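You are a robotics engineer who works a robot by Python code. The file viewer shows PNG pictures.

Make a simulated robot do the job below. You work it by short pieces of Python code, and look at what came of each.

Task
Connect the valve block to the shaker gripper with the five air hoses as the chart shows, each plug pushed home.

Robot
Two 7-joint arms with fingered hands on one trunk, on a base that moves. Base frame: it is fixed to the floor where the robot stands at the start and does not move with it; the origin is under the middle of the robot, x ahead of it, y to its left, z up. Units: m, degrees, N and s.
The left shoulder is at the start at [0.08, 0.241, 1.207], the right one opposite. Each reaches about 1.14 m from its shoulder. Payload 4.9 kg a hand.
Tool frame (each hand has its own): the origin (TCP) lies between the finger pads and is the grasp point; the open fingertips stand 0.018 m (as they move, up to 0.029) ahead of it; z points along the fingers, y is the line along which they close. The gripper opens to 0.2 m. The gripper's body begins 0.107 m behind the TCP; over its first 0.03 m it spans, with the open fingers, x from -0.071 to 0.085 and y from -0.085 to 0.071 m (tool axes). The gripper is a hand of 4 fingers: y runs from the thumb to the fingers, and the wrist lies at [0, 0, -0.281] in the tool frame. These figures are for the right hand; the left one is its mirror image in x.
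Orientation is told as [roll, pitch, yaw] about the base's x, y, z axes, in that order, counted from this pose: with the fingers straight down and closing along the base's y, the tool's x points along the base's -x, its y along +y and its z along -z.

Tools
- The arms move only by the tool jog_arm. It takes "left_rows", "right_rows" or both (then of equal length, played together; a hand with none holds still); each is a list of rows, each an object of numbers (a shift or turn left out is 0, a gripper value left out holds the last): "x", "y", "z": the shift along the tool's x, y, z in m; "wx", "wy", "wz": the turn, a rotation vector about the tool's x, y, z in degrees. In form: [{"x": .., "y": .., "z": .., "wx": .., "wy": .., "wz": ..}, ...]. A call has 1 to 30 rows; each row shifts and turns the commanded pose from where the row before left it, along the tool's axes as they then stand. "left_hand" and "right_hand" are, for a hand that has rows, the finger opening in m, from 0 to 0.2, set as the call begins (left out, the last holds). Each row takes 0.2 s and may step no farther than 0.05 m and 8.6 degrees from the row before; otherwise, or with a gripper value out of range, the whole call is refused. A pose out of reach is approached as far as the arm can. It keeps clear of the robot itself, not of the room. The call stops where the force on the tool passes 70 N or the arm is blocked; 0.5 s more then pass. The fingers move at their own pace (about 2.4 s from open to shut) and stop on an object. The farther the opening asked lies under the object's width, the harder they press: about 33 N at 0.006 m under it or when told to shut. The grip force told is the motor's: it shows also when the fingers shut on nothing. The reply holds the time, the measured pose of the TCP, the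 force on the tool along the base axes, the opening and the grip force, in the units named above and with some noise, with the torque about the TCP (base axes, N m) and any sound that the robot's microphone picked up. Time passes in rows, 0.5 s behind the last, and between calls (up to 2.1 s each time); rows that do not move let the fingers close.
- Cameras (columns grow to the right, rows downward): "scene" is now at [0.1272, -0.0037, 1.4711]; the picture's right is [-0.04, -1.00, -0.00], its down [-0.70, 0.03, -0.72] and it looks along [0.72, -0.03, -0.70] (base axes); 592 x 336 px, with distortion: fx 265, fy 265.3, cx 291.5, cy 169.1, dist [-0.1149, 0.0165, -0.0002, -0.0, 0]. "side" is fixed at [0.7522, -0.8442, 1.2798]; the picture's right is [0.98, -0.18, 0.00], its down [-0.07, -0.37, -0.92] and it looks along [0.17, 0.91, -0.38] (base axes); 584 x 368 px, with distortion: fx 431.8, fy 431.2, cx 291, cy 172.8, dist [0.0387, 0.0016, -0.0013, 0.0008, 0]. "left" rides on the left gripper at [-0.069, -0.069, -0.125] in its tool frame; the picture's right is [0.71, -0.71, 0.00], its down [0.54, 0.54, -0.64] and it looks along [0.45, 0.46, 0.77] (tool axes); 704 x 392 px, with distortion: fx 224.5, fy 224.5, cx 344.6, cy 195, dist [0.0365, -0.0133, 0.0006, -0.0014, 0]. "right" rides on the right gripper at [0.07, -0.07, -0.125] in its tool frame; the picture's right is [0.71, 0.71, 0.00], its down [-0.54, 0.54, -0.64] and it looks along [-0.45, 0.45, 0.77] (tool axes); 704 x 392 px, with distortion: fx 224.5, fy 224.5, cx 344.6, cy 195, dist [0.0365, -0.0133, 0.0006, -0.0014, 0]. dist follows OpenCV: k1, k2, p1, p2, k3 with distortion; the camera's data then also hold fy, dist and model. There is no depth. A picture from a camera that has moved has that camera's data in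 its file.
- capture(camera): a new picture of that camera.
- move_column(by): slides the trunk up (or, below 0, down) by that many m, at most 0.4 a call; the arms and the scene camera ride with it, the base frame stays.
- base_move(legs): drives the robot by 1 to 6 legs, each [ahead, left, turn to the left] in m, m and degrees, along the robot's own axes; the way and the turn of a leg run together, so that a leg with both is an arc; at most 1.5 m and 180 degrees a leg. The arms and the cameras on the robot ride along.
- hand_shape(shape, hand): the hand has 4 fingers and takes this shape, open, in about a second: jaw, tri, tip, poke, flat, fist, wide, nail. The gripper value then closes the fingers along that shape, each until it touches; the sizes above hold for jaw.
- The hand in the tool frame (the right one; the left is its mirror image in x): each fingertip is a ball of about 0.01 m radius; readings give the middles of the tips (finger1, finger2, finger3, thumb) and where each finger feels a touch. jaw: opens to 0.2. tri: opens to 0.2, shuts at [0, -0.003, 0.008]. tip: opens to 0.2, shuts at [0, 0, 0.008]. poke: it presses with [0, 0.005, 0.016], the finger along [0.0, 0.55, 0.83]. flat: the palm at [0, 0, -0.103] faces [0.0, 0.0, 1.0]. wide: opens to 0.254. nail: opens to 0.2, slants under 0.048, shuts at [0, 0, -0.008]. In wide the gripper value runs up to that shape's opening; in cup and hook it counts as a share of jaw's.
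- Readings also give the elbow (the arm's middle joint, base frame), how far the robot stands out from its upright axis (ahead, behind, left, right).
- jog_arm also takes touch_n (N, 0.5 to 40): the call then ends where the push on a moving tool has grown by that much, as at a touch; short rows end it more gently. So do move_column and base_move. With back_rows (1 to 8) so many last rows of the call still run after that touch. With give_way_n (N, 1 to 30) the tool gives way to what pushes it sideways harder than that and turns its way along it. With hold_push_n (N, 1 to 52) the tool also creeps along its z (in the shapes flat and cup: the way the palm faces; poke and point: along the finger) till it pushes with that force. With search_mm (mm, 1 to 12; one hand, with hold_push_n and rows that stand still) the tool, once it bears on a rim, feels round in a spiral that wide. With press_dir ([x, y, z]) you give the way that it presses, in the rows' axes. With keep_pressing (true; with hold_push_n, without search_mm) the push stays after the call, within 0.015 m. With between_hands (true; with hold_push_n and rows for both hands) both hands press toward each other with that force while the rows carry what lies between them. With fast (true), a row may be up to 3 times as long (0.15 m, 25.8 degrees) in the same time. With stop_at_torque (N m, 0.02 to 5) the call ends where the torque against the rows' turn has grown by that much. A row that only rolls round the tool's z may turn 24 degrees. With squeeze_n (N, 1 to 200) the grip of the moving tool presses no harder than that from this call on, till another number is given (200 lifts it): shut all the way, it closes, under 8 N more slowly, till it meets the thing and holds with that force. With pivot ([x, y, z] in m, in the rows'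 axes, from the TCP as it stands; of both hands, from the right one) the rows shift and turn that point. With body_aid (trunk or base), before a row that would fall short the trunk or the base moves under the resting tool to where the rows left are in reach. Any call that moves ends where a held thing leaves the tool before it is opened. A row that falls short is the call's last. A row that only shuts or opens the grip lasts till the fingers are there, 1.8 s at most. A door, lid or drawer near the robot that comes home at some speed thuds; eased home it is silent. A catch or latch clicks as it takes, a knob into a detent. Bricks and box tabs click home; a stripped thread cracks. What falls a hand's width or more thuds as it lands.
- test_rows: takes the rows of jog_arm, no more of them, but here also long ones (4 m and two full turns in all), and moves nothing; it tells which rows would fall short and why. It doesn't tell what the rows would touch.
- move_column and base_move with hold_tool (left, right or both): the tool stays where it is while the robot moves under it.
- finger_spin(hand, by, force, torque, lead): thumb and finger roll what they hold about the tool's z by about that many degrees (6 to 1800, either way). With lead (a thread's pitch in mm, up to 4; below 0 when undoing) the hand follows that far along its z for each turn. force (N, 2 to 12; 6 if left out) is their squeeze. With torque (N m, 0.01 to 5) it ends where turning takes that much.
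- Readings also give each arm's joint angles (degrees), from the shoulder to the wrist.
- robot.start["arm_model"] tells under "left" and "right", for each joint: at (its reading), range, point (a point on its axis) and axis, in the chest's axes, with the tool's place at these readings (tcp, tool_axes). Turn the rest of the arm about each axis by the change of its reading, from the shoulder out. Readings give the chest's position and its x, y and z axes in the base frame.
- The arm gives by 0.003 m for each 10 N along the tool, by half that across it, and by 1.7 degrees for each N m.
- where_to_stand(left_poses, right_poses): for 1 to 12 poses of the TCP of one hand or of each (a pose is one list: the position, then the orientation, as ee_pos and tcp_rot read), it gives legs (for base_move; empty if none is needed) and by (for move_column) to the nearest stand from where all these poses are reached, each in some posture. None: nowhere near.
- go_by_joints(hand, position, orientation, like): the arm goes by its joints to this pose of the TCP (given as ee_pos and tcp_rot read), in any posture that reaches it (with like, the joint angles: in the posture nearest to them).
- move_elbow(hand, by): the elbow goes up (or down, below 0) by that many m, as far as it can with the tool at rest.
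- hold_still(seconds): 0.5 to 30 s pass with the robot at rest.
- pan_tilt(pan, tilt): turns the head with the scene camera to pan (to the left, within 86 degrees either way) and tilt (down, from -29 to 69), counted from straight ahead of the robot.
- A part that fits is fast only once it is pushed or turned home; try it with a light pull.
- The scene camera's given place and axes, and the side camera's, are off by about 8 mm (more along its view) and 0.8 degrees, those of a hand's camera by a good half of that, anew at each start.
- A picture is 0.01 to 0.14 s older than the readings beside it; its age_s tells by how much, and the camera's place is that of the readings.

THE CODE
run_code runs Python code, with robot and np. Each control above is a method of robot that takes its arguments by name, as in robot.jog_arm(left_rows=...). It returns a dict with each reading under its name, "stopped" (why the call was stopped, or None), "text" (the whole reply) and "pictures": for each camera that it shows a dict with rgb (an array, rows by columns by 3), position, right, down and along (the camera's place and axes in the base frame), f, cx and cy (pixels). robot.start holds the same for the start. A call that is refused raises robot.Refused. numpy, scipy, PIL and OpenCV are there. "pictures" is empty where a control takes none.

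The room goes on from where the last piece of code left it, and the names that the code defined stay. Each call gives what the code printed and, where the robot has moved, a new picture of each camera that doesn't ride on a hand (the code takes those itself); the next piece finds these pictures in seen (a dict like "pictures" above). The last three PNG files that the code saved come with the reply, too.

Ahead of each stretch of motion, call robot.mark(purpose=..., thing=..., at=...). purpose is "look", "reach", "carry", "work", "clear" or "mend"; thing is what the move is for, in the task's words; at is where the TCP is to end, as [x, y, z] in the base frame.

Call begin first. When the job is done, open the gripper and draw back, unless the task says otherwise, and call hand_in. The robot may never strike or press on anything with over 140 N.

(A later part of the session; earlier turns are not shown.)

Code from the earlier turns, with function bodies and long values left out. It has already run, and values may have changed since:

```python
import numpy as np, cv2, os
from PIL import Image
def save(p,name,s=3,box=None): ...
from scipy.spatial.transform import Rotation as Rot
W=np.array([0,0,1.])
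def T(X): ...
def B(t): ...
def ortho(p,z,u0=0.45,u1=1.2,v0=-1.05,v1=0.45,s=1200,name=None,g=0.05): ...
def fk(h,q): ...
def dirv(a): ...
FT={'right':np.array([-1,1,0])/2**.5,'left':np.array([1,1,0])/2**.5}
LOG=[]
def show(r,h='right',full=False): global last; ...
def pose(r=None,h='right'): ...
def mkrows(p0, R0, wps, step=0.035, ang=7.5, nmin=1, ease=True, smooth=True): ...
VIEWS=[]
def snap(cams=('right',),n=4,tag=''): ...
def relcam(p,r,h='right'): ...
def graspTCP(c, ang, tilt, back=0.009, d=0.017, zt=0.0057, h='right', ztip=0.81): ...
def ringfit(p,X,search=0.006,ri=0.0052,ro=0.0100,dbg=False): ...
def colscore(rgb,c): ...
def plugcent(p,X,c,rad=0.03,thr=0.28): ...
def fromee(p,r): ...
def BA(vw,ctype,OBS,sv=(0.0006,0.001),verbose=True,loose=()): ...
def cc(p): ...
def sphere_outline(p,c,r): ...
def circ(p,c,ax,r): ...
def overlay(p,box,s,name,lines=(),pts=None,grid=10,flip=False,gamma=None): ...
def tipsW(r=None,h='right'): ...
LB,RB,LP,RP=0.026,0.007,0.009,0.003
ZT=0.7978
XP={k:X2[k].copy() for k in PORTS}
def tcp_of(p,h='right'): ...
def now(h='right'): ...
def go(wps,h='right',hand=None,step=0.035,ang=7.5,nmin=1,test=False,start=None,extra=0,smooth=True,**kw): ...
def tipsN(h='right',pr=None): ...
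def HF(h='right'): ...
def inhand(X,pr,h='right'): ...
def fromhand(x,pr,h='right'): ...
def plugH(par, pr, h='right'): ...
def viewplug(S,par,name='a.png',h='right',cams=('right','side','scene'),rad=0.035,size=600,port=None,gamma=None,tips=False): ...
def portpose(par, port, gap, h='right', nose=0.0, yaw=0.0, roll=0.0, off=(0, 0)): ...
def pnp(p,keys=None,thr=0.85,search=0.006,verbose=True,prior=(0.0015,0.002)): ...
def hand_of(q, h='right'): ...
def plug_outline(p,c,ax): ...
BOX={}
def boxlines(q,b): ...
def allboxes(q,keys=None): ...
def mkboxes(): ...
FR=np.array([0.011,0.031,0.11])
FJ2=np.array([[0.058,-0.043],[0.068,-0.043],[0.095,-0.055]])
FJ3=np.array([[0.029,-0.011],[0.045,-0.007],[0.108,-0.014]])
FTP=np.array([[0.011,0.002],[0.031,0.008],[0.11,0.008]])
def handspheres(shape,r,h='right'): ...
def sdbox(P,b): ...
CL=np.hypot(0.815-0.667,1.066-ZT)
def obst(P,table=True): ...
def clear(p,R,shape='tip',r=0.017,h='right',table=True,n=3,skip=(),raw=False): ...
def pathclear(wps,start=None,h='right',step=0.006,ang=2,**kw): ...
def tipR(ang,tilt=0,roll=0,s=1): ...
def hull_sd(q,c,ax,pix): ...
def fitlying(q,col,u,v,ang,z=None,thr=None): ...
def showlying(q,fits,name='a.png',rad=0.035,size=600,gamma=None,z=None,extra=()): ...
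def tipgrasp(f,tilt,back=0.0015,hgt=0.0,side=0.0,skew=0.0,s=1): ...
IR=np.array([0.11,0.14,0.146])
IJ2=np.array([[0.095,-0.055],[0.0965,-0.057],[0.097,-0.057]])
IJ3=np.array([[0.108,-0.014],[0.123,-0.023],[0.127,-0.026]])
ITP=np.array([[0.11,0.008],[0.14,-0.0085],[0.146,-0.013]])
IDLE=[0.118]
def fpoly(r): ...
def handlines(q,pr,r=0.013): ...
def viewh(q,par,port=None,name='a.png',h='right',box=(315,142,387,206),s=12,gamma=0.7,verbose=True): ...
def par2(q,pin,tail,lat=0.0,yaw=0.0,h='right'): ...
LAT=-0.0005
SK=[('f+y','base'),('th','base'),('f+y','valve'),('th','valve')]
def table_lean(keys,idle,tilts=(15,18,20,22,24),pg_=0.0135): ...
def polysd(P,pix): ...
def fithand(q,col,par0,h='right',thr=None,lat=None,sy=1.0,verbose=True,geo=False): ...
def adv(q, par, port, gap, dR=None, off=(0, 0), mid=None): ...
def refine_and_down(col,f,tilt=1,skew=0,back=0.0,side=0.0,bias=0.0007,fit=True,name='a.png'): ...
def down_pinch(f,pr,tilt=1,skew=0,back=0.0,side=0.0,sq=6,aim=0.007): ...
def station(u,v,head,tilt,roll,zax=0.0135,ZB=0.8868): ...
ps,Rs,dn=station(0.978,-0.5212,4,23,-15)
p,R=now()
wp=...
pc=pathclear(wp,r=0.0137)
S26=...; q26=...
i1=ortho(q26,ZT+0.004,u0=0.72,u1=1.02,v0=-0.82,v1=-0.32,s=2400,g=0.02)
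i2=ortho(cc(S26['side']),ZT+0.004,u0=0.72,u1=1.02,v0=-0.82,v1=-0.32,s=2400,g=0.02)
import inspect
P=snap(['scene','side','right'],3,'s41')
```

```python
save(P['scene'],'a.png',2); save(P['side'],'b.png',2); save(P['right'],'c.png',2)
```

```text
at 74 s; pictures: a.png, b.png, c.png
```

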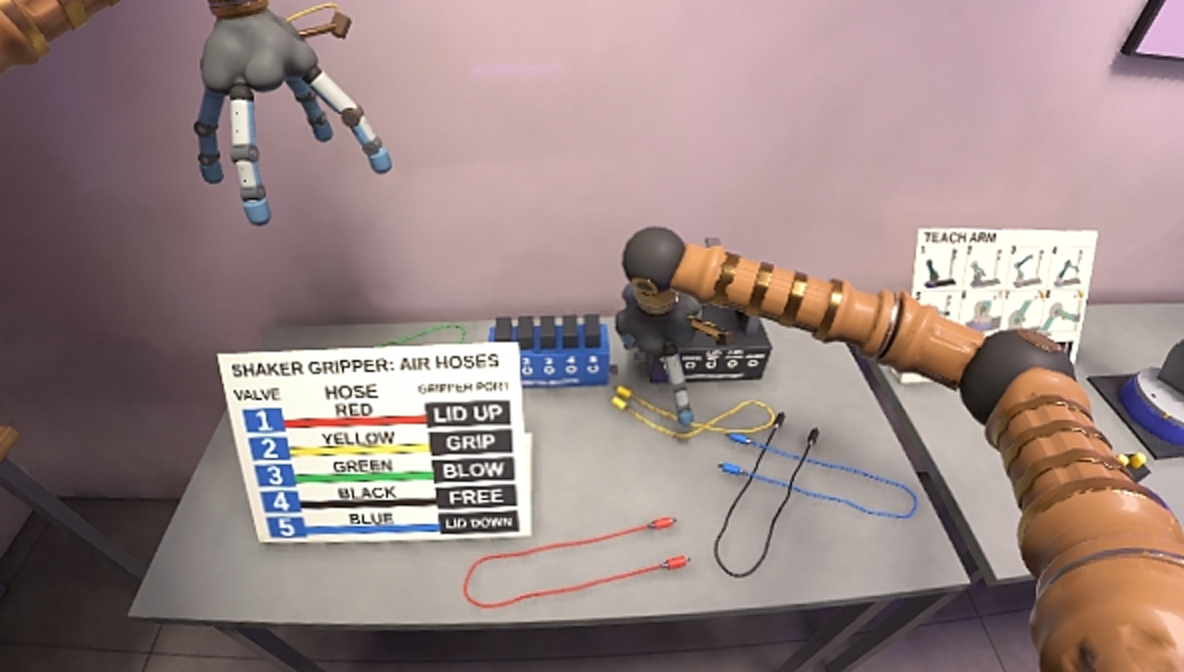

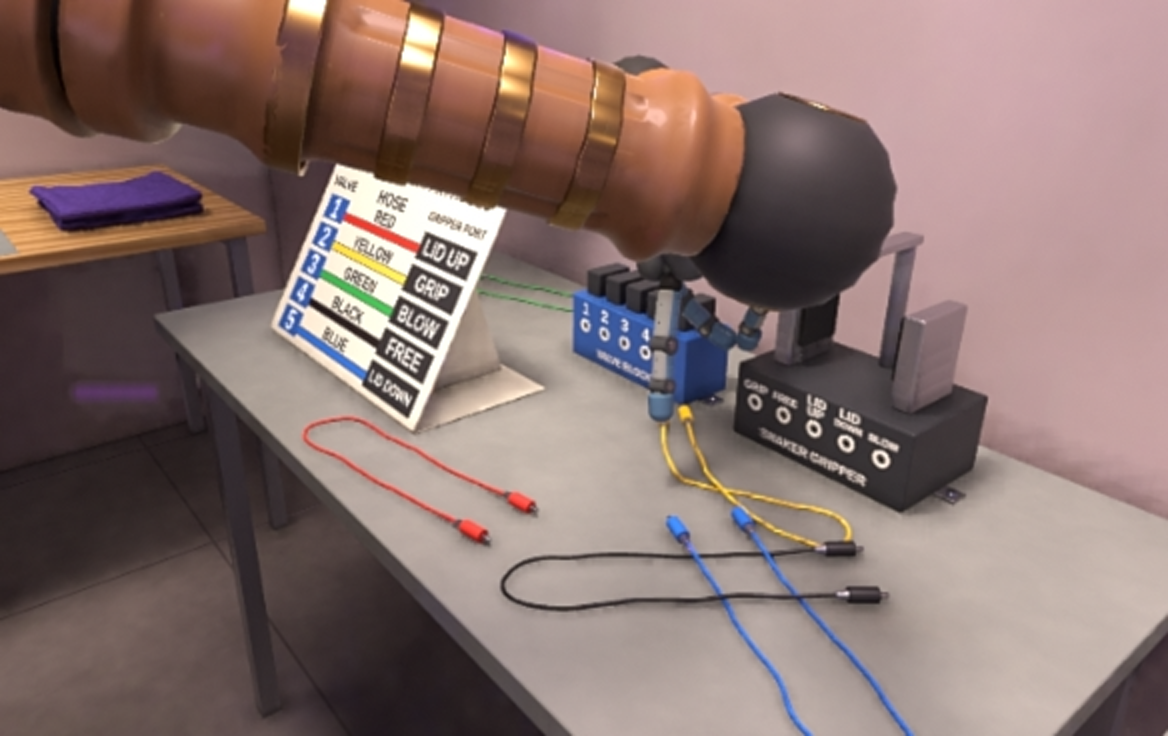

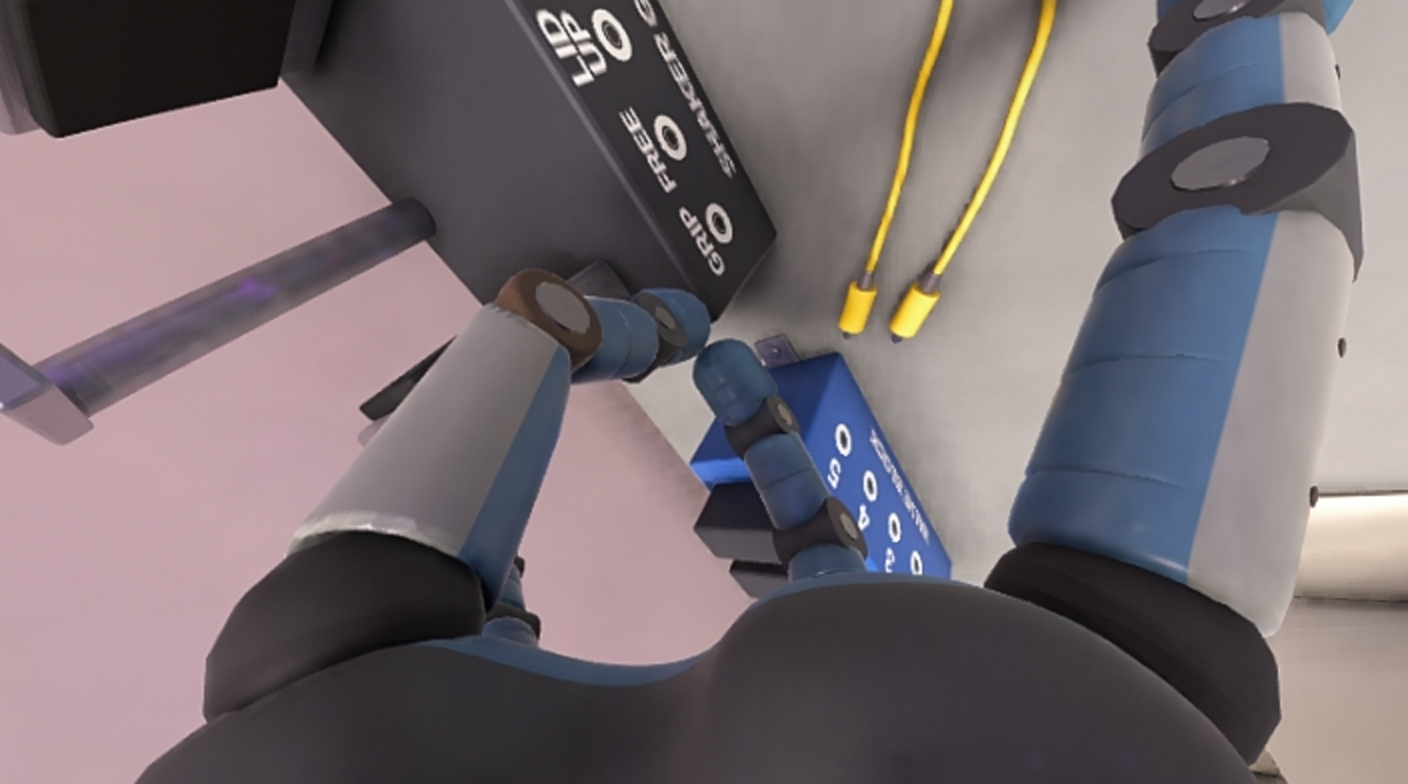

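```python
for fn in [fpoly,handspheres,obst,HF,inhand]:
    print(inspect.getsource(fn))
print(FR,FJ2,FJ3,FTP); print(IR,IJ2,IJ3,ITP,IDLE); print(BOX); print(CL)
for i,q in enumerate(VIEWS):
    rd=q['read']; print(i,q['cam'],q['tag'],rd['time_s'],rd['right_shape'],rd['right_opening'],rd['right_gripper_force'],np.round(np.array(rd['right_fingertips'])*1000,1).tolist())
```

```text
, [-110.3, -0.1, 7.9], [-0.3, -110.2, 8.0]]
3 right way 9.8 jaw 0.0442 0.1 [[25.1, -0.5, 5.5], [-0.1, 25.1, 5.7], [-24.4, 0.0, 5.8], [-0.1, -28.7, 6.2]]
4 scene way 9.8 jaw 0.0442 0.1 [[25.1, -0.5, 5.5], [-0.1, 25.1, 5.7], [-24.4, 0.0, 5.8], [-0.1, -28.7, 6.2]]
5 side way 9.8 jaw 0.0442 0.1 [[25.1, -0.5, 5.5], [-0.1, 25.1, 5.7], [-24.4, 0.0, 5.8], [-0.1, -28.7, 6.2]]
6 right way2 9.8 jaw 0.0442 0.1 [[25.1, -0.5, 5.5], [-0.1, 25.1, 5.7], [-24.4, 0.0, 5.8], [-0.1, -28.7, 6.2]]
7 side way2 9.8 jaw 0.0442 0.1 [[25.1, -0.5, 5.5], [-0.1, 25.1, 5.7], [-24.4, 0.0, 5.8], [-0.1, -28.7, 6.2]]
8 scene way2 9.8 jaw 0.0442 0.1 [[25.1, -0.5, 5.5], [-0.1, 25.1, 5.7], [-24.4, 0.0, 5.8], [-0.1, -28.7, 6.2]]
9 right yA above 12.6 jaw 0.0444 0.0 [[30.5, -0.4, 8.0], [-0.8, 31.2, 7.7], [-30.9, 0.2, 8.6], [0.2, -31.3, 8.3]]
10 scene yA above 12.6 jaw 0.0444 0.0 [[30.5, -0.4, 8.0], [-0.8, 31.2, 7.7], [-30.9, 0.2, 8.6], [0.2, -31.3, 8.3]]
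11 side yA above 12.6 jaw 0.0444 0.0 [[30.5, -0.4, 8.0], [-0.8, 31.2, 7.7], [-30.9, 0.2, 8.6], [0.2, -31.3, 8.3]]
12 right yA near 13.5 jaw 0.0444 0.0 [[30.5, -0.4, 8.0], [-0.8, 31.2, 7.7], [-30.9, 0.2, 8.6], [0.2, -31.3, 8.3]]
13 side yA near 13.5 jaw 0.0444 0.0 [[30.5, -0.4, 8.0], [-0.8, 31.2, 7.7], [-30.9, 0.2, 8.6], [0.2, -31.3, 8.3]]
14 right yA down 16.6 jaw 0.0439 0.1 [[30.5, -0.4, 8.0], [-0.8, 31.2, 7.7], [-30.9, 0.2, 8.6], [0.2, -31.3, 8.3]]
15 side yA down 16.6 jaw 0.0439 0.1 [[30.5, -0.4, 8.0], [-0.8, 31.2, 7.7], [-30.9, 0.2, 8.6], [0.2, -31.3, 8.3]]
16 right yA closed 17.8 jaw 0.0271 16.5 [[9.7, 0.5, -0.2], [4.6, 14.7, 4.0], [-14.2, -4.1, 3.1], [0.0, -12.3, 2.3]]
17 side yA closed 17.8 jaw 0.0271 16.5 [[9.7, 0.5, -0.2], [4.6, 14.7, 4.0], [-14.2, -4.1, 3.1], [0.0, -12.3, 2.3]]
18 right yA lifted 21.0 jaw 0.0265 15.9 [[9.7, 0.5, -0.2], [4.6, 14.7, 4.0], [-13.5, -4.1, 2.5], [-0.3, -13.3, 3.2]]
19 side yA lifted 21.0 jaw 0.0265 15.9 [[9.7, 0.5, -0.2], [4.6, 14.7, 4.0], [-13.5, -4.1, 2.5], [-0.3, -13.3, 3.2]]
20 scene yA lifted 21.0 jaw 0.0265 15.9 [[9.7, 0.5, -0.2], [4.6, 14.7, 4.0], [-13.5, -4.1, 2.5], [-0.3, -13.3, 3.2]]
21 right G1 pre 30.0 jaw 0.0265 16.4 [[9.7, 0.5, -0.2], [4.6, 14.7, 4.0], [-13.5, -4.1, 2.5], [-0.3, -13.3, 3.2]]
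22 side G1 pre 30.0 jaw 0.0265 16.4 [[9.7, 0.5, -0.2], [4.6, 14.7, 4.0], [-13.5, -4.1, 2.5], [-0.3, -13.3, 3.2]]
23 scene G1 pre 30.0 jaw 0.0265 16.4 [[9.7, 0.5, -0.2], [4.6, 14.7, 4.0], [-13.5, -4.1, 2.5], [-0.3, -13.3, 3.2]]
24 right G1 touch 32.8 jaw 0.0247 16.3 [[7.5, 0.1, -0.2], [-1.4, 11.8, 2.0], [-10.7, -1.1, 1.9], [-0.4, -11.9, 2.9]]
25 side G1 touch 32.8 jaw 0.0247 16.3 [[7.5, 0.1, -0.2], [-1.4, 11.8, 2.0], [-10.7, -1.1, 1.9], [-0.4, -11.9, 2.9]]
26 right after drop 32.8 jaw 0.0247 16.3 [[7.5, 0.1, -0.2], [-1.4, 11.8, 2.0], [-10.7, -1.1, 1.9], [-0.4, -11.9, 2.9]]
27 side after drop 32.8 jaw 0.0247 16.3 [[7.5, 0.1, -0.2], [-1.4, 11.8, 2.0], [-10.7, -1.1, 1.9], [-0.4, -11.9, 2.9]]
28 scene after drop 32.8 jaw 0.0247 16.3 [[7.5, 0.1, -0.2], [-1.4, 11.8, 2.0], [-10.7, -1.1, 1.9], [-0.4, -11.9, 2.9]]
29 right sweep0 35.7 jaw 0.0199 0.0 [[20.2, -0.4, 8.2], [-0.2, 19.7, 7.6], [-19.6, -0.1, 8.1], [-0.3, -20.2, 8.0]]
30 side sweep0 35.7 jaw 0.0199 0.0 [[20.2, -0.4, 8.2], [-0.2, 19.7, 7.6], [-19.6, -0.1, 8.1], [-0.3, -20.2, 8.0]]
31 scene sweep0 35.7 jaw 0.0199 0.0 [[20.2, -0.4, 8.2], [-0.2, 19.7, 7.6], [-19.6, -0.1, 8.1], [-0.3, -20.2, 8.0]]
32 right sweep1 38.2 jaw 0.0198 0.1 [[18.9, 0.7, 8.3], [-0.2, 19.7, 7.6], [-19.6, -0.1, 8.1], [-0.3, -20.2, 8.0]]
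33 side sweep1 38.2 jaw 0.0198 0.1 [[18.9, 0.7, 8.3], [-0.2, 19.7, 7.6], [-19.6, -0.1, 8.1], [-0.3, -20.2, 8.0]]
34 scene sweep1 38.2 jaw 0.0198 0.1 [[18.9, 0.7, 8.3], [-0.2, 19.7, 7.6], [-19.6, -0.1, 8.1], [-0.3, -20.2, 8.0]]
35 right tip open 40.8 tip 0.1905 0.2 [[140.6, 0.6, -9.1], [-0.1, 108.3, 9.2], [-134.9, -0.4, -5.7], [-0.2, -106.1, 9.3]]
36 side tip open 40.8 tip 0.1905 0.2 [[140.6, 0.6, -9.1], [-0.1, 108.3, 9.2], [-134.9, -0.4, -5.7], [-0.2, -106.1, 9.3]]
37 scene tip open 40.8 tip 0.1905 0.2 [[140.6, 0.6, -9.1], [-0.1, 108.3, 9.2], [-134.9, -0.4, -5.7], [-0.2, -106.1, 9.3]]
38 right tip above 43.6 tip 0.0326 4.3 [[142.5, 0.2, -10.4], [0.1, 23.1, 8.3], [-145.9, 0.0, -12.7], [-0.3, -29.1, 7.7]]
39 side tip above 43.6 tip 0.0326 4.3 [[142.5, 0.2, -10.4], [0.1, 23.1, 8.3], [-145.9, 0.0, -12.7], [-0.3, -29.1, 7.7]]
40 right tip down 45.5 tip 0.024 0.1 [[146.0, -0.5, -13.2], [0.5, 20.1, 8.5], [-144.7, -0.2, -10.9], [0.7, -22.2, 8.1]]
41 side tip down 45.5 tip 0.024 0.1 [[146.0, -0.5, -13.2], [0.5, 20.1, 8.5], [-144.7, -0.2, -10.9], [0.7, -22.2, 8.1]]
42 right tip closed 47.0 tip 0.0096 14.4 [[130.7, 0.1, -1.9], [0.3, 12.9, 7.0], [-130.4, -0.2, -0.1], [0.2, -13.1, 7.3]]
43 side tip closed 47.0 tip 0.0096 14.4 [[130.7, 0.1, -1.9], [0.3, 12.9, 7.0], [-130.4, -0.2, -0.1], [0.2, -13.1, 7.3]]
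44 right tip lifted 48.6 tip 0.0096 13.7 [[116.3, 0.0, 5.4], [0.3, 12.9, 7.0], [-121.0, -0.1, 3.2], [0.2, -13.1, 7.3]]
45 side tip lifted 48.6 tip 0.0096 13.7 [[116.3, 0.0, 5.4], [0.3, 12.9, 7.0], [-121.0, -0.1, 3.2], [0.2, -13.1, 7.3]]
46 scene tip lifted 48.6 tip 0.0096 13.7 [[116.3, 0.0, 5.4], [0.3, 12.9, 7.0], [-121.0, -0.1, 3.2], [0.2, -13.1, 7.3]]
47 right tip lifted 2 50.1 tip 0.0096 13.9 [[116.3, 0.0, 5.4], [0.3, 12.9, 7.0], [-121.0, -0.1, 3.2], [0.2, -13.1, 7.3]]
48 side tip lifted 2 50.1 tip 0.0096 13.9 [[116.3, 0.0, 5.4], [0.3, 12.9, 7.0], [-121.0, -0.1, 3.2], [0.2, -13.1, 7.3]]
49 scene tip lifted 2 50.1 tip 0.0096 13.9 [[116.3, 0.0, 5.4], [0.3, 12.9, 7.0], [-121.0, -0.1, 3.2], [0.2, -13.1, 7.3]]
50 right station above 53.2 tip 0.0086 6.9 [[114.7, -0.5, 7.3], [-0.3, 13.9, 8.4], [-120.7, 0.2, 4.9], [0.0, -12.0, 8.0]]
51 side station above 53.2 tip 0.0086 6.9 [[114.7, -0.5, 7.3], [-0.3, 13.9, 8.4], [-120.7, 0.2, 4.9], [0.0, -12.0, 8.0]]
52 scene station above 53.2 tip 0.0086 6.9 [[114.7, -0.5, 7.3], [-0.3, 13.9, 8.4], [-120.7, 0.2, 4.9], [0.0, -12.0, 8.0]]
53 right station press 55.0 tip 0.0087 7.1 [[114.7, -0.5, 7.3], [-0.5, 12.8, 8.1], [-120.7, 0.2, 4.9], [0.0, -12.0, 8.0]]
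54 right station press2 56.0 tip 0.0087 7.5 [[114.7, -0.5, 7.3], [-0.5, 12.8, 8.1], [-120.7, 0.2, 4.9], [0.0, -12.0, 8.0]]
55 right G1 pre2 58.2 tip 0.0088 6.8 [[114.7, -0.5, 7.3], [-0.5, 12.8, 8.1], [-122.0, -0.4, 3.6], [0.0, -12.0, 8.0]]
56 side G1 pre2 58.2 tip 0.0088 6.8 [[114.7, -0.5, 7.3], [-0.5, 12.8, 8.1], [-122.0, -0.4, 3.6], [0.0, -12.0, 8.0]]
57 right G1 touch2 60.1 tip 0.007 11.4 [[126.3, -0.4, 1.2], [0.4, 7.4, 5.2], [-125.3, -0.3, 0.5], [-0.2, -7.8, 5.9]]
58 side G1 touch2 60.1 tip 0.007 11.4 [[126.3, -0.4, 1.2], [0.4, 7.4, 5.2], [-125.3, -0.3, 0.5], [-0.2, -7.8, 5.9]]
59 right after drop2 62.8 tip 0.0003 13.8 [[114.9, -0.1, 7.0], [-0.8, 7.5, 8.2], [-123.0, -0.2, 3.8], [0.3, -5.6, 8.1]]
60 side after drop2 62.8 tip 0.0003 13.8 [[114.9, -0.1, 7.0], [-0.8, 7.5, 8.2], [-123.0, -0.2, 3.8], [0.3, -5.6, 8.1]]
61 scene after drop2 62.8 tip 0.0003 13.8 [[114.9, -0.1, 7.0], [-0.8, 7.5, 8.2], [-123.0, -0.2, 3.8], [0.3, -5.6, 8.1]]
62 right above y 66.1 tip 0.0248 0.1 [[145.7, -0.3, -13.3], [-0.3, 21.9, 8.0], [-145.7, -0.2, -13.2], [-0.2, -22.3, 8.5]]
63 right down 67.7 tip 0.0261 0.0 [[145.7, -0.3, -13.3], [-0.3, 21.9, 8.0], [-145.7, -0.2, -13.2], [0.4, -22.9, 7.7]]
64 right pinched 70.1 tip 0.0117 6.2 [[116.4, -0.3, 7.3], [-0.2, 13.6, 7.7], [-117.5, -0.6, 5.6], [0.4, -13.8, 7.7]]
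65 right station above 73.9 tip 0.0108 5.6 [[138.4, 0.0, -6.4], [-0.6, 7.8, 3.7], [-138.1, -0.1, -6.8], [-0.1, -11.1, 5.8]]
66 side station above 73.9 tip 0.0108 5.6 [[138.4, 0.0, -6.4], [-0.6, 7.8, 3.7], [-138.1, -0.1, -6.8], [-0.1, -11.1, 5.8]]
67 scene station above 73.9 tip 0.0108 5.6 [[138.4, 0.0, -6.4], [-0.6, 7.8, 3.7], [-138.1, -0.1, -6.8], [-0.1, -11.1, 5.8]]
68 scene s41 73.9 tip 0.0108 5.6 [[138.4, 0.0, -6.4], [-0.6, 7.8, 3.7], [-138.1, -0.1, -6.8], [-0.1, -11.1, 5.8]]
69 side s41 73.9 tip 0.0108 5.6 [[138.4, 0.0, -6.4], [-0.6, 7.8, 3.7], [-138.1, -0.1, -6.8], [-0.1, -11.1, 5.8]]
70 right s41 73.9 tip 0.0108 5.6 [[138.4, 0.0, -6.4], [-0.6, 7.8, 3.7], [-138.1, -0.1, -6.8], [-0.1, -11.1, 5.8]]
at 74 s; pictures: none, as the robot has not moved
```

```python
print(FR,FJ2,FJ3,FTP); print(IR,IJ2,IJ3,ITP,IDLE); print(BOX); print(CL)
def crop(q,box,s,g=None):
    im=q['rgb'][box[1]:box[3],box[0]:box[2]]
    if g: im=(255*(im/255.)**g).astype(np.uint8)
    return cv2.resize(im,None,fx=s,fy=s,interpolation=cv2.INTER_CUBIC)
bx=(290,120,420,230)
Image.fromarray(np.vstack([np.hstack([crop(VIEWS[i],bx,4) for i in r_]) for r_ in [(14,16,18),(40,42,44)]])).save('a.png')
Image.fromarray(np.vstack([np.hstack([crop(VIEWS[i],bx,4) for i in r_]) for r_ in [(50,53,54),(55,63,64)]])).save('b.png')
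```

```text
[0.011 0.031 0.11 ] [[ 0.058 -0.043]
 [ 0.068 -0.043]
 [ 0.095 -0.055]] [[ 0.029 -0.007]
 [ 0.045 -0.007]
 [ 0.108 -0.014]] [[0.011 0.007]
 [0.031 0.008]
 [0.11  0.008]]
[0.11  0.14  0.146] [[ 0.095  -0.055 ]
 [ 0.0965 -0.057 ]
 [ 0.097  -0.057 ]] [[ 0.108 -0.014]
 [ 0.123 -0.023]
 [ 0.127 -0.026]] [[ 0.11    0.008 ]
 [ 0.14   -0.0085]
 [ 0.146  -0.013 ]] [0.117]
{'valve': (0.9625, 1.0425, -0.4365, -0.2168, 0.7978, 0.8875), 'sol1': (0.976, 1.0305, np.float64(-0.2592761341015309), np.float64(-0.2332761341015309), 0.8875, 0.919), 'sol2': (0.976, 1.0305, np.float64(-0.2994636355473811), np.float64(-0.27346363554738107), 0.8875, 0.919), 'sol3': (0.976, 1.0305, np.float64(-0.3396511369932313), np.float64(-0.31365113699323127), 0.8875, 0.919), 'sol4': (0.976, 1.0305, np.float64(-0.37983863843908156), np.float64(-0.35383863843908153), 0.8875, 0.919), 'sol5': (0.976, 1.0305, np.float64(-0.4200261398849317), np.float64(-0.3940261398849317), 0.8875, 0.919), 'base': (0.9631, 1.1, -0.7375, -0.518, 0.7978, 0.886), 'jawL': (0.999, 1.069, -0.5635, -0.5425, 0.886, 0.9865), 'padL': (1.002, 1.066, -0.572, -0.5635, 0.908, 0.98), 'jawR': (0.999, 1.069, -0.712, -0.691, 0.886, 0.9865), 'padR': (1.002, 1.066, -0.691, -0.683, 0.908, 0.98), 'post': (1.08, 1.096, -0.636, -0.62, 0.886, 1.028), 'lid': (1.022, 1.098, -0.639, -0.617, 1.028, 1.036)}
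0.3063253825591344
at 74 s; pictures: a.png, b.png
```

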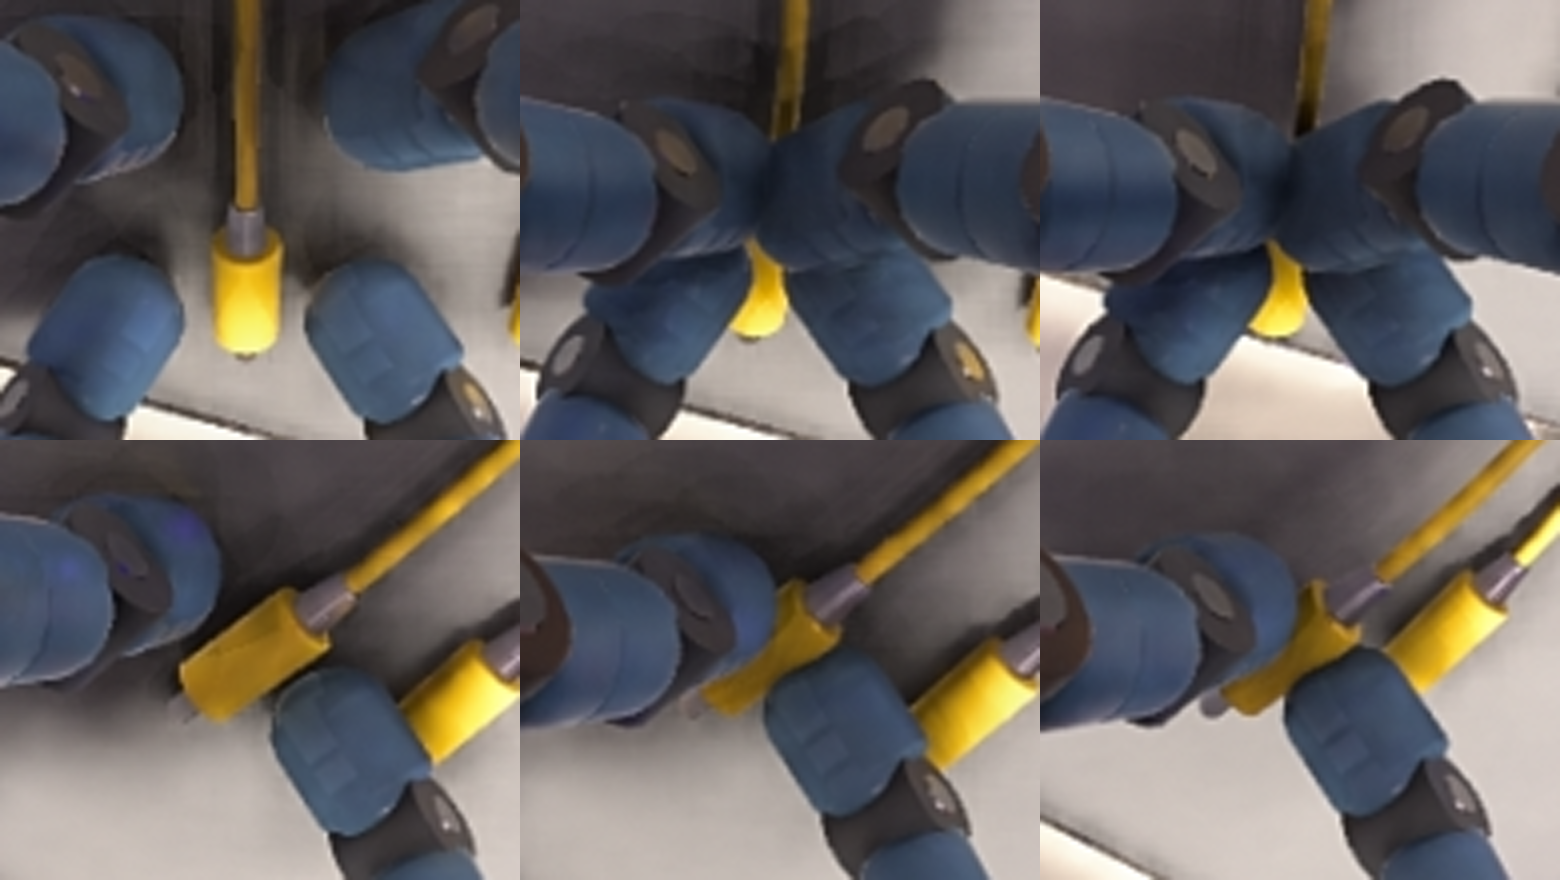

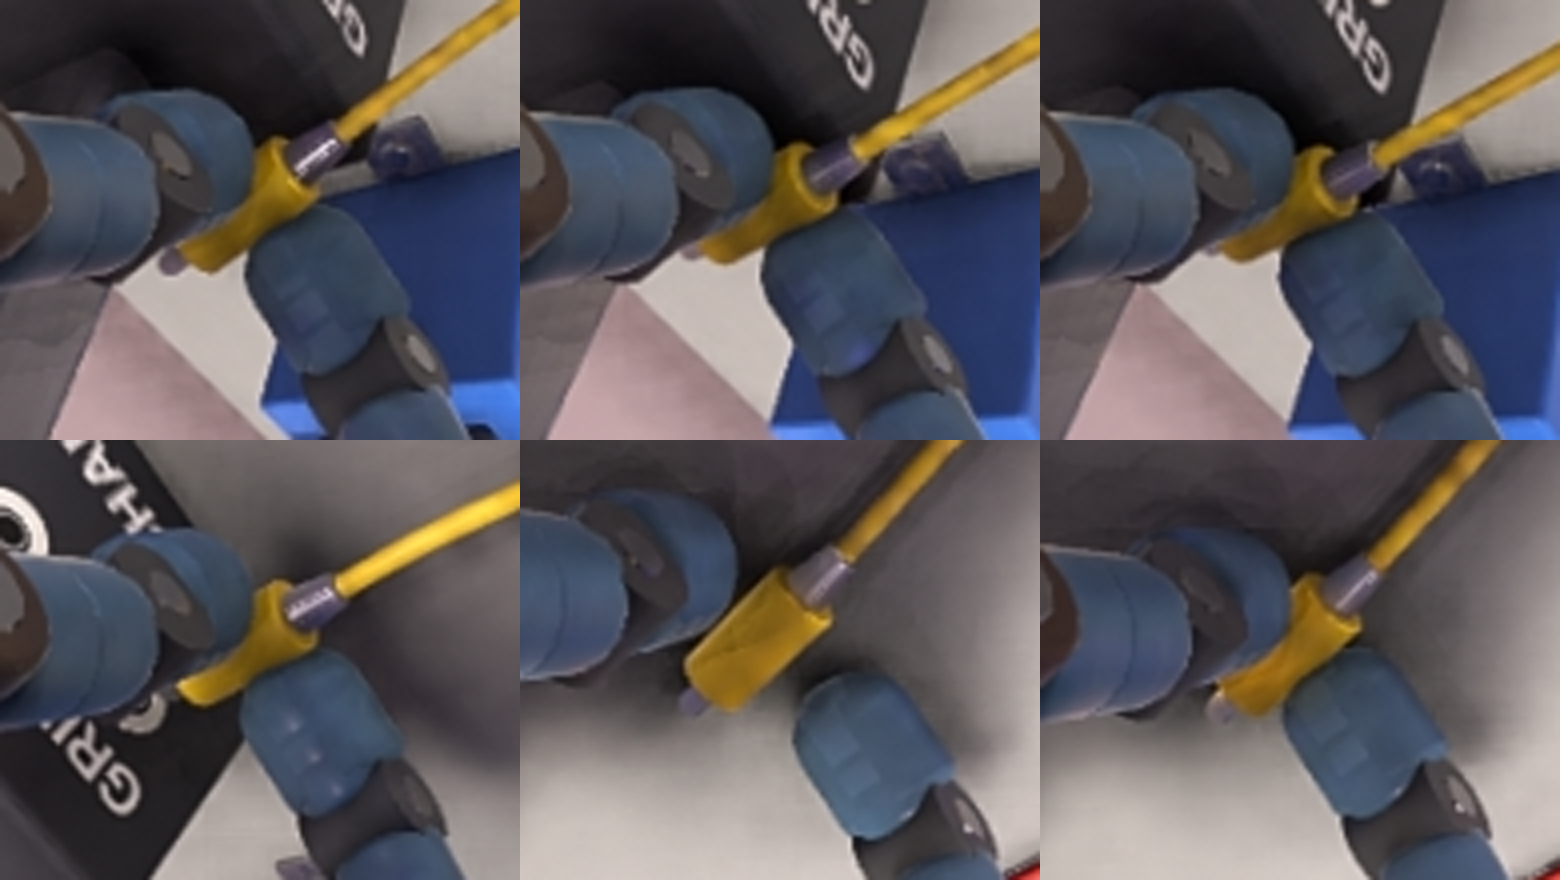

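```python
print(SK, FT, LB,RB,LP,RP)
def scan(port,alphas,rolls,front=0.015,zax=0.0125,idle=0.117,gaps=(0.001,-0.004,-0.009),skip=()):
    IDLE[0]=idle
    for a in alphas:
        out=[]
        for ro in rolls:
            par_=np.array([front*np.cos(np.radians(a)),0,-zax-front*np.sin(np.radians(a)),0,-a])
            m=min(clear(*portpose(par_,XP[port],g,roll=ro),'tip',0.013,skip=skip)[0] for g in gaps)
            out.append('%5.1f %-5s%-6s'%m)
        print('%3d'%a,' | '.join(out))
    IDLE[0]=0.117
for port,rolls in [('V5',(0,15,25,35,45)),('V3',(0,8,12,16,20,30)),('V1',(-45,-35,-25,-15,15))]:
    print(port,rolls); scan(port,(-5,0,5,10,15,20),rolls)
```

```text
[('f+y', 'base'), ('th', 'base'), ('f+y', 'valve'), ('th', 'valve')] {'right': array([-1.,  0.,  0.]), 'left': array([0.7071, 0.7071, 0.    ])} 0.026 0.007 0.009 0.003
V5 (0, 15, 25, 35, 45)
 -5  -9.2 sol5 f-x0   |  -8.8 valvef-x1   |  -9.8 valvef-x1   | -10.8 valvef-x1   |  -8.9 valvef-x1  
  0 -10.1 sol5 f-x0   |  -9.0 valvef-x1   | -10.3 valvef-x1   | -11.5 valvef-x1   |  -9.0 valvef-x1  
  5 -11.5 sol5 f-x1   |  -8.5 valvef-x1   | -10.0 valvef-x1   | -11.5 valvef-x1   |  -8.8 valvef-x1  
 10 -12.7 sol5 f-x1   |  -8.1 valvef-x2   |  -8.9 valvef-x2   | -10.7 valvef-x1   |  -8.4 valvef-x2  
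 15 -12.9 sol5 f-x1   |  -6.8 valvef-x2   |  -8.7 valvef-x2   | -10.6 valvef-x2   |  -7.3 valvef-x2  
 20 -12.6 sol5 f-x1   |  -6.2 sol5 f-x1   |  -7.9 valvef-xtip |  -8.9 valvef-x2   |  -7.5 valvef-xtip
V3 (0, 8, 12, 16, 20, 30)
 -5  -9.2 sol3 f-x0   |  -9.9 sol3 f-x0   |  -8.8 valvef-x1   |  -8.8 valvef-x1   |  -9.4 valvef-x1   | -13.4 sol4 f-x0  
  0 -10.1 sol3 f-x0   | -10.8 sol3 f-x0   |  -9.0 valvef-x1   |  -9.0 valvef-x1   |  -9.8 valvef-x1   | -14.4 sol4 f-x0  
  5 -11.4 sol3 f-x1   | -11.4 sol3 f-x1   |  -9.4 sol3 f-x1   |  -8.5 valvef-x1   |  -9.4 valvef-x1   | -14.4 sol4 f-x0  
 10 -12.7 sol3 f-x1   | -12.7 sol3 f-x1   |  -9.6 sol3 f-x1   |  -8.2 valvef-x2   |  -9.1 sol4 f-x1   | -16.2 sol4 f-x1  
 15 -12.9 sol3 f-x1   | -13.1 sol3 f-x1   |  -9.6 sol3 f-x1   |  -6.8 valvef-x2   |  -9.5 sol4 f-x1   | -17.1 sol4 f-x1  
 20 -12.6 sol3 f-x1   | -12.9 sol3 f-x1   |  -9.5 sol3 f-x1   |  -5.3 valvef-xtip |  -9.5 sol4 f-x1   | -17.3 sol4 f-x1  
V1 (-45, -35, -25, -15, 15)
 -5  -8.8 valvef-x1   | -10.6 valvef-x1   |  -9.7 valvef-x1   |  -8.7 valvef-x1   |  -8.7 valvef-x1  
  0  -9.0 valvef-x1   | -11.4 valvef-x1   | -10.2 valvef-x1   |  -8.9 valvef-x1   |  -8.9 valvef-x1  
  5  -8.7 valvef-x1   | -11.4 valvef-x1   |  -9.9 valvef-x1   |  -8.4 valvef-x1   |  -8.4 valvef-x1  
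 10  -8.3 valvef-x2   | -10.6 valvef-x1   |  -8.8 valvef-x2   |  -8.0 valvef-x2   |  -8.0 valvef-x2  
 15 -10.8 chartwristball | -10.6 chartwristball |  -8.6 valvef-x2   |  -6.7 valvef-x2   |  -6.7 valvef-x2  
 20 -30.0 chartwristball | -35.4 chartwristball | -17.1 chartwristball |  -6.2 sol1 f-x1   |  -6.2 sol1 f-x1
at 74 s; pictures: none, as the robot has not moved
```

```python
P=snap(['scene','side'],8,'s42')
Image.fromarray(crop(P['side'],(310,235,460,320),10)).save('a.png')
Image.fromarray(crop(P['scene'],(300,185,470,300),9)).save('b.png')
ortho(cc(P['scene']),ZT+0.003,0.5,1.15,-1.0,-0.2,s=1500,name='c.png');
```

```text
at 74 s; pictures: a.png, b.png, c.png
```

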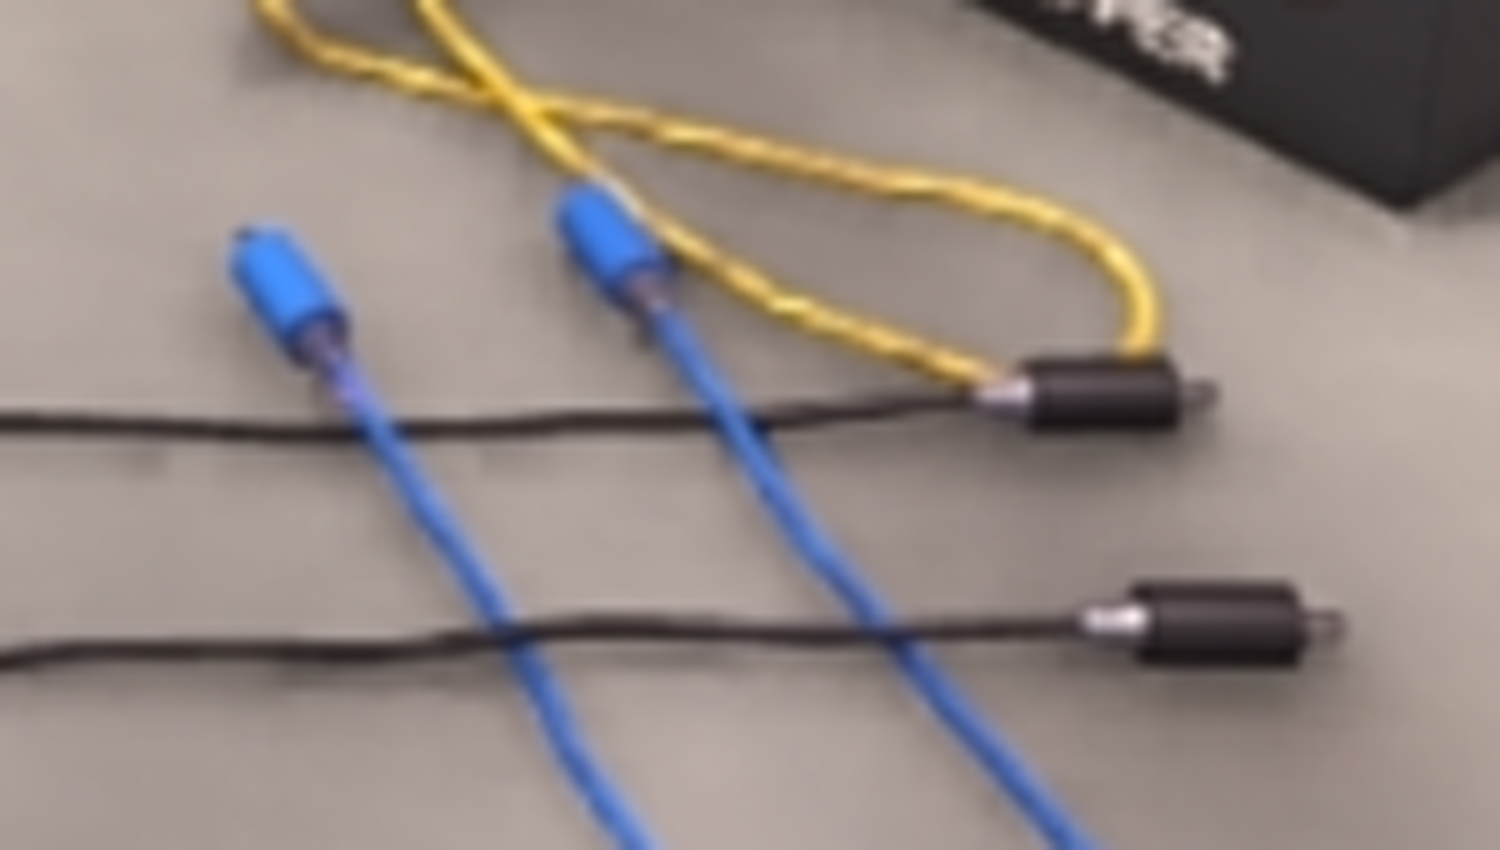

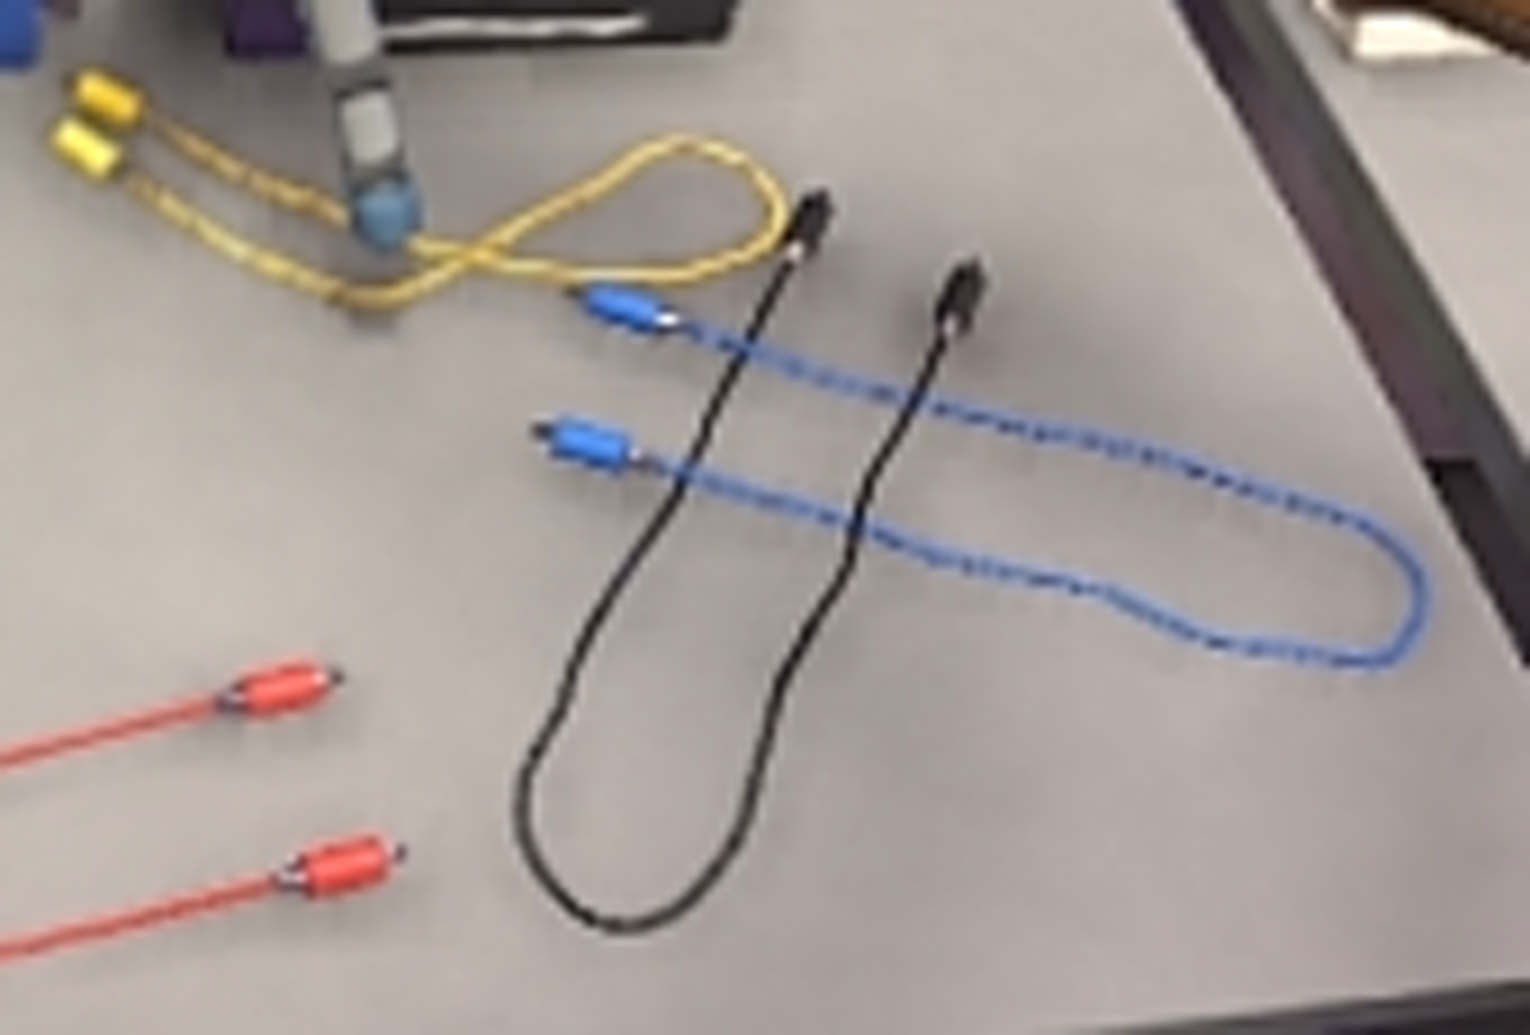

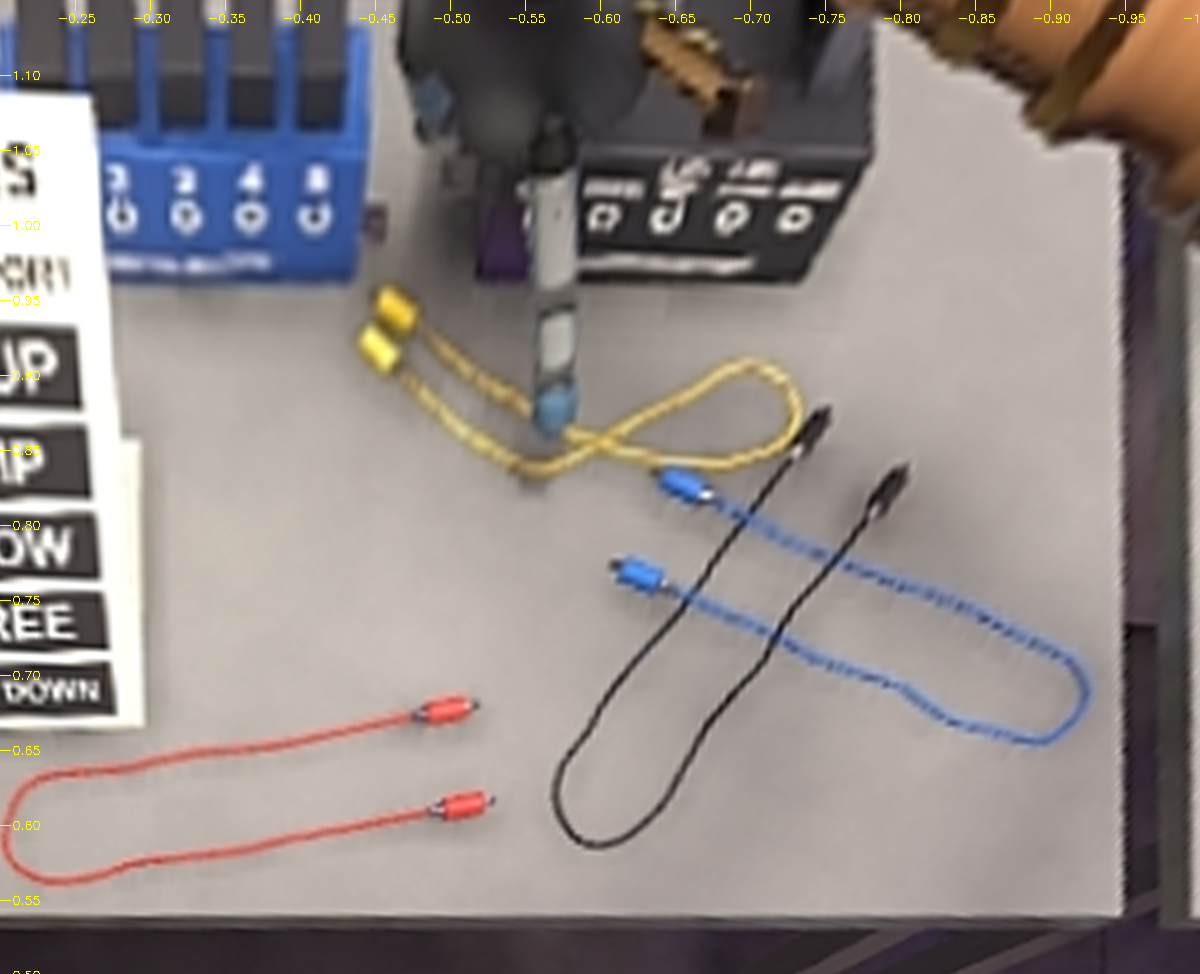

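```python
S=snap(('right',),6,'s43'); q,ob=pnp(S['right'])
i1=ortho(q,ZT+0.003,0.70,1.0,-0.72,-0.40,s=2400,g=0.02); i2=ortho(cc(P['scene']),ZT+0.003,0.70,1.0,-0.72,-0.40,s=2400,g=0.02)
Image.fromarray(np.hstack([i1,i2])).save('a.png')
for r in LOG[-30:]:
    print(r['time_s'],r['stopped'],np.round(T(r['right_ee_pos']),4),np.round(T(r['right_force']),1),r['right_opening'],r['right_gripper_force'])
```

```text
pnp [('V4', np.float64(0.87)), ('V5', np.float64(0.9)), ('G1', np.float64(0.91)), ('G2', np.float64(0.9)), ('G3', np.float64(0.9))] shift [ 0.6 -1.  -2.2] [ 0.06  0.01 -0.06] res [ 0.01 -0.03  0.03 -0.04 -0.05  0.04 -0.03  0.02  0.04 -0.02]
6.6 None [ 0.8335 -0.7316  1.2518] [ 0.2 -0.3  0.5] 0.2 0.1
9.8 None [ 0.7884 -0.5289  1.0026] [ 0.6  0.9 -0.9] 0.0442 0.1
12.6 None [ 0.8099 -0.3719  0.867 ] [-0.9  0.2  0.2] 0.0444 0.0
13.5 None [ 0.8129 -0.3699  0.8323] [ 0.8 -0.3  0. ] 0.0444 0.0
15.3 stopped in row 7 (right hand): the force on the tool changed by as much as was asked; the commanded pose now lies on the row's line, as far along as the tool got [ 0.8108 -0.3703  0.8226] [ 0.3 -0.7  0.9] 0.0444 0.0
16.6 None [ 0.811  -0.3703  0.8222] [1.3 0.5 9.9] 0.0439 0.1
17.8 stopped in row 4 (right hand): the held thing left the tool; the commanded pose is now the measured one [ 0.811  -0.3685  0.8207] [-0.3  0.4 -0.1] 0.0271 16.5
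21.0 None [ 0.8105 -0.3698  0.8512] [-0.7 -0.1  0.6] 0.0265 15.9
30.0 None [ 0.9105 -0.5447  0.8586] [0.5 0.2 0.2] 0.0265 16.4
32.8 stopped in row 7 (right hand): the force on the tool changed by as much as was asked; the commanded pose now lies on the row's line, as far along as the tool got [ 0.9227 -0.5485  0.8595] [-1.4  0.3 -0.4] 0.0247 16.3
34.7 None [ 0.9254 -0.4748  0.8198] [-1.3 -0.   1.9] 0.0202 0.0
35.7 stopped in row 2 (right hand): the force on the tool changed by as much as was asked; the commanded pose now lies on the row's line, as far along as the tool got [ 0.9265 -0.4741  0.819 ] [-1.2  0.3  1.5] 0.0199 0.0
38.2 None [ 0.8006 -0.4796  0.8198] [0.8 1.  2.6] 0.0198 0.1
39.9 None [ 0.7888 -0.5009  0.9017] [-0.3 -0.1 -0.4] 0.0204 0.0
40.8 None [ 0.789  -0.5006  0.9013] [ 0.3 -0.3  0.3] 0.1905 0.2
43.6 None [ 0.7946 -0.4003  0.8383] [-0.4 -0.   0.4] 0.0326 4.3
45.5 stopped in row 6 (right hand): the force on the tool changed by as much as was asked; the commanded pose now lies on the row's line, as far along as the tool got [ 0.7993 -0.4     0.8188] [-0.5  0.1 -0.1] 0.024 0.1
47.0 None [ 0.799  -0.4     0.8188] [ 0.4  0.7 -0.4] 0.0096 14.4
48.6 None [ 0.7977 -0.4061  0.8505] [ 0.3 -0.3  0.5] 0.0096 13.7
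50.1 None [ 0.7977 -0.4061  0.8503] [-0.1  1.1  0.1] 0.0096 13.9
53.2 None [ 0.9738 -0.5324  0.9225] [-0.1  0.7  0.1] 0.0086 6.9
55.0 stopped in row 7 (right hand): the force on the tool changed by as much as was asked; the commanded pose now lies on the row's line, as far along as the tool got [ 0.9728 -0.5318  0.9102] [0.6 0.3 2. ] 0.0087 7.1
56.0 None [ 0.9709 -0.5313  0.909 ] [ 1.6 -1.1  6. ] 0.0087 7.5
58.2 None [ 0.927  -0.5417  0.8586] [ 0.  -0.1  5.3] 0.0088 6.8
60.1 stopped in row 4 (right hand): the held thing left the tool; the commanded pose is now the measured one [ 0.9307 -0.5425  0.8588] [-0.2  0.1 -0.5] 0.007 11.4
62.8 None [ 0.8528 -0.551   0.9225] [-0.3 -0.6 -0.3] 0.0003 13.8
66.1 None [ 0.7608 -0.4158  0.8351] [ 0.4  0.7 -1. ] 0.0248 0.1
67.7 stopped in row 6 (right hand): the force on the tool changed by as much as was asked; the commanded pose now lies on the row's line, as far along as the tool got [ 0.7574 -0.4169  0.8185] [-0.1  0.5  0.8] 0.0261 0.0
70.1 None [ 0.7582 -0.4183  0.8188] [-0.4 -1.2  3.2] 0.0117 6.2
73.9 stopped in row 17 (right hand): the held thing left the tool; the commanded pose is now the measured one [ 0.9493 -0.5186  0.9277] [-0.1 -0.4 -0.3] 0.0108 5.6
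at 74 s; pictures: a.png
```

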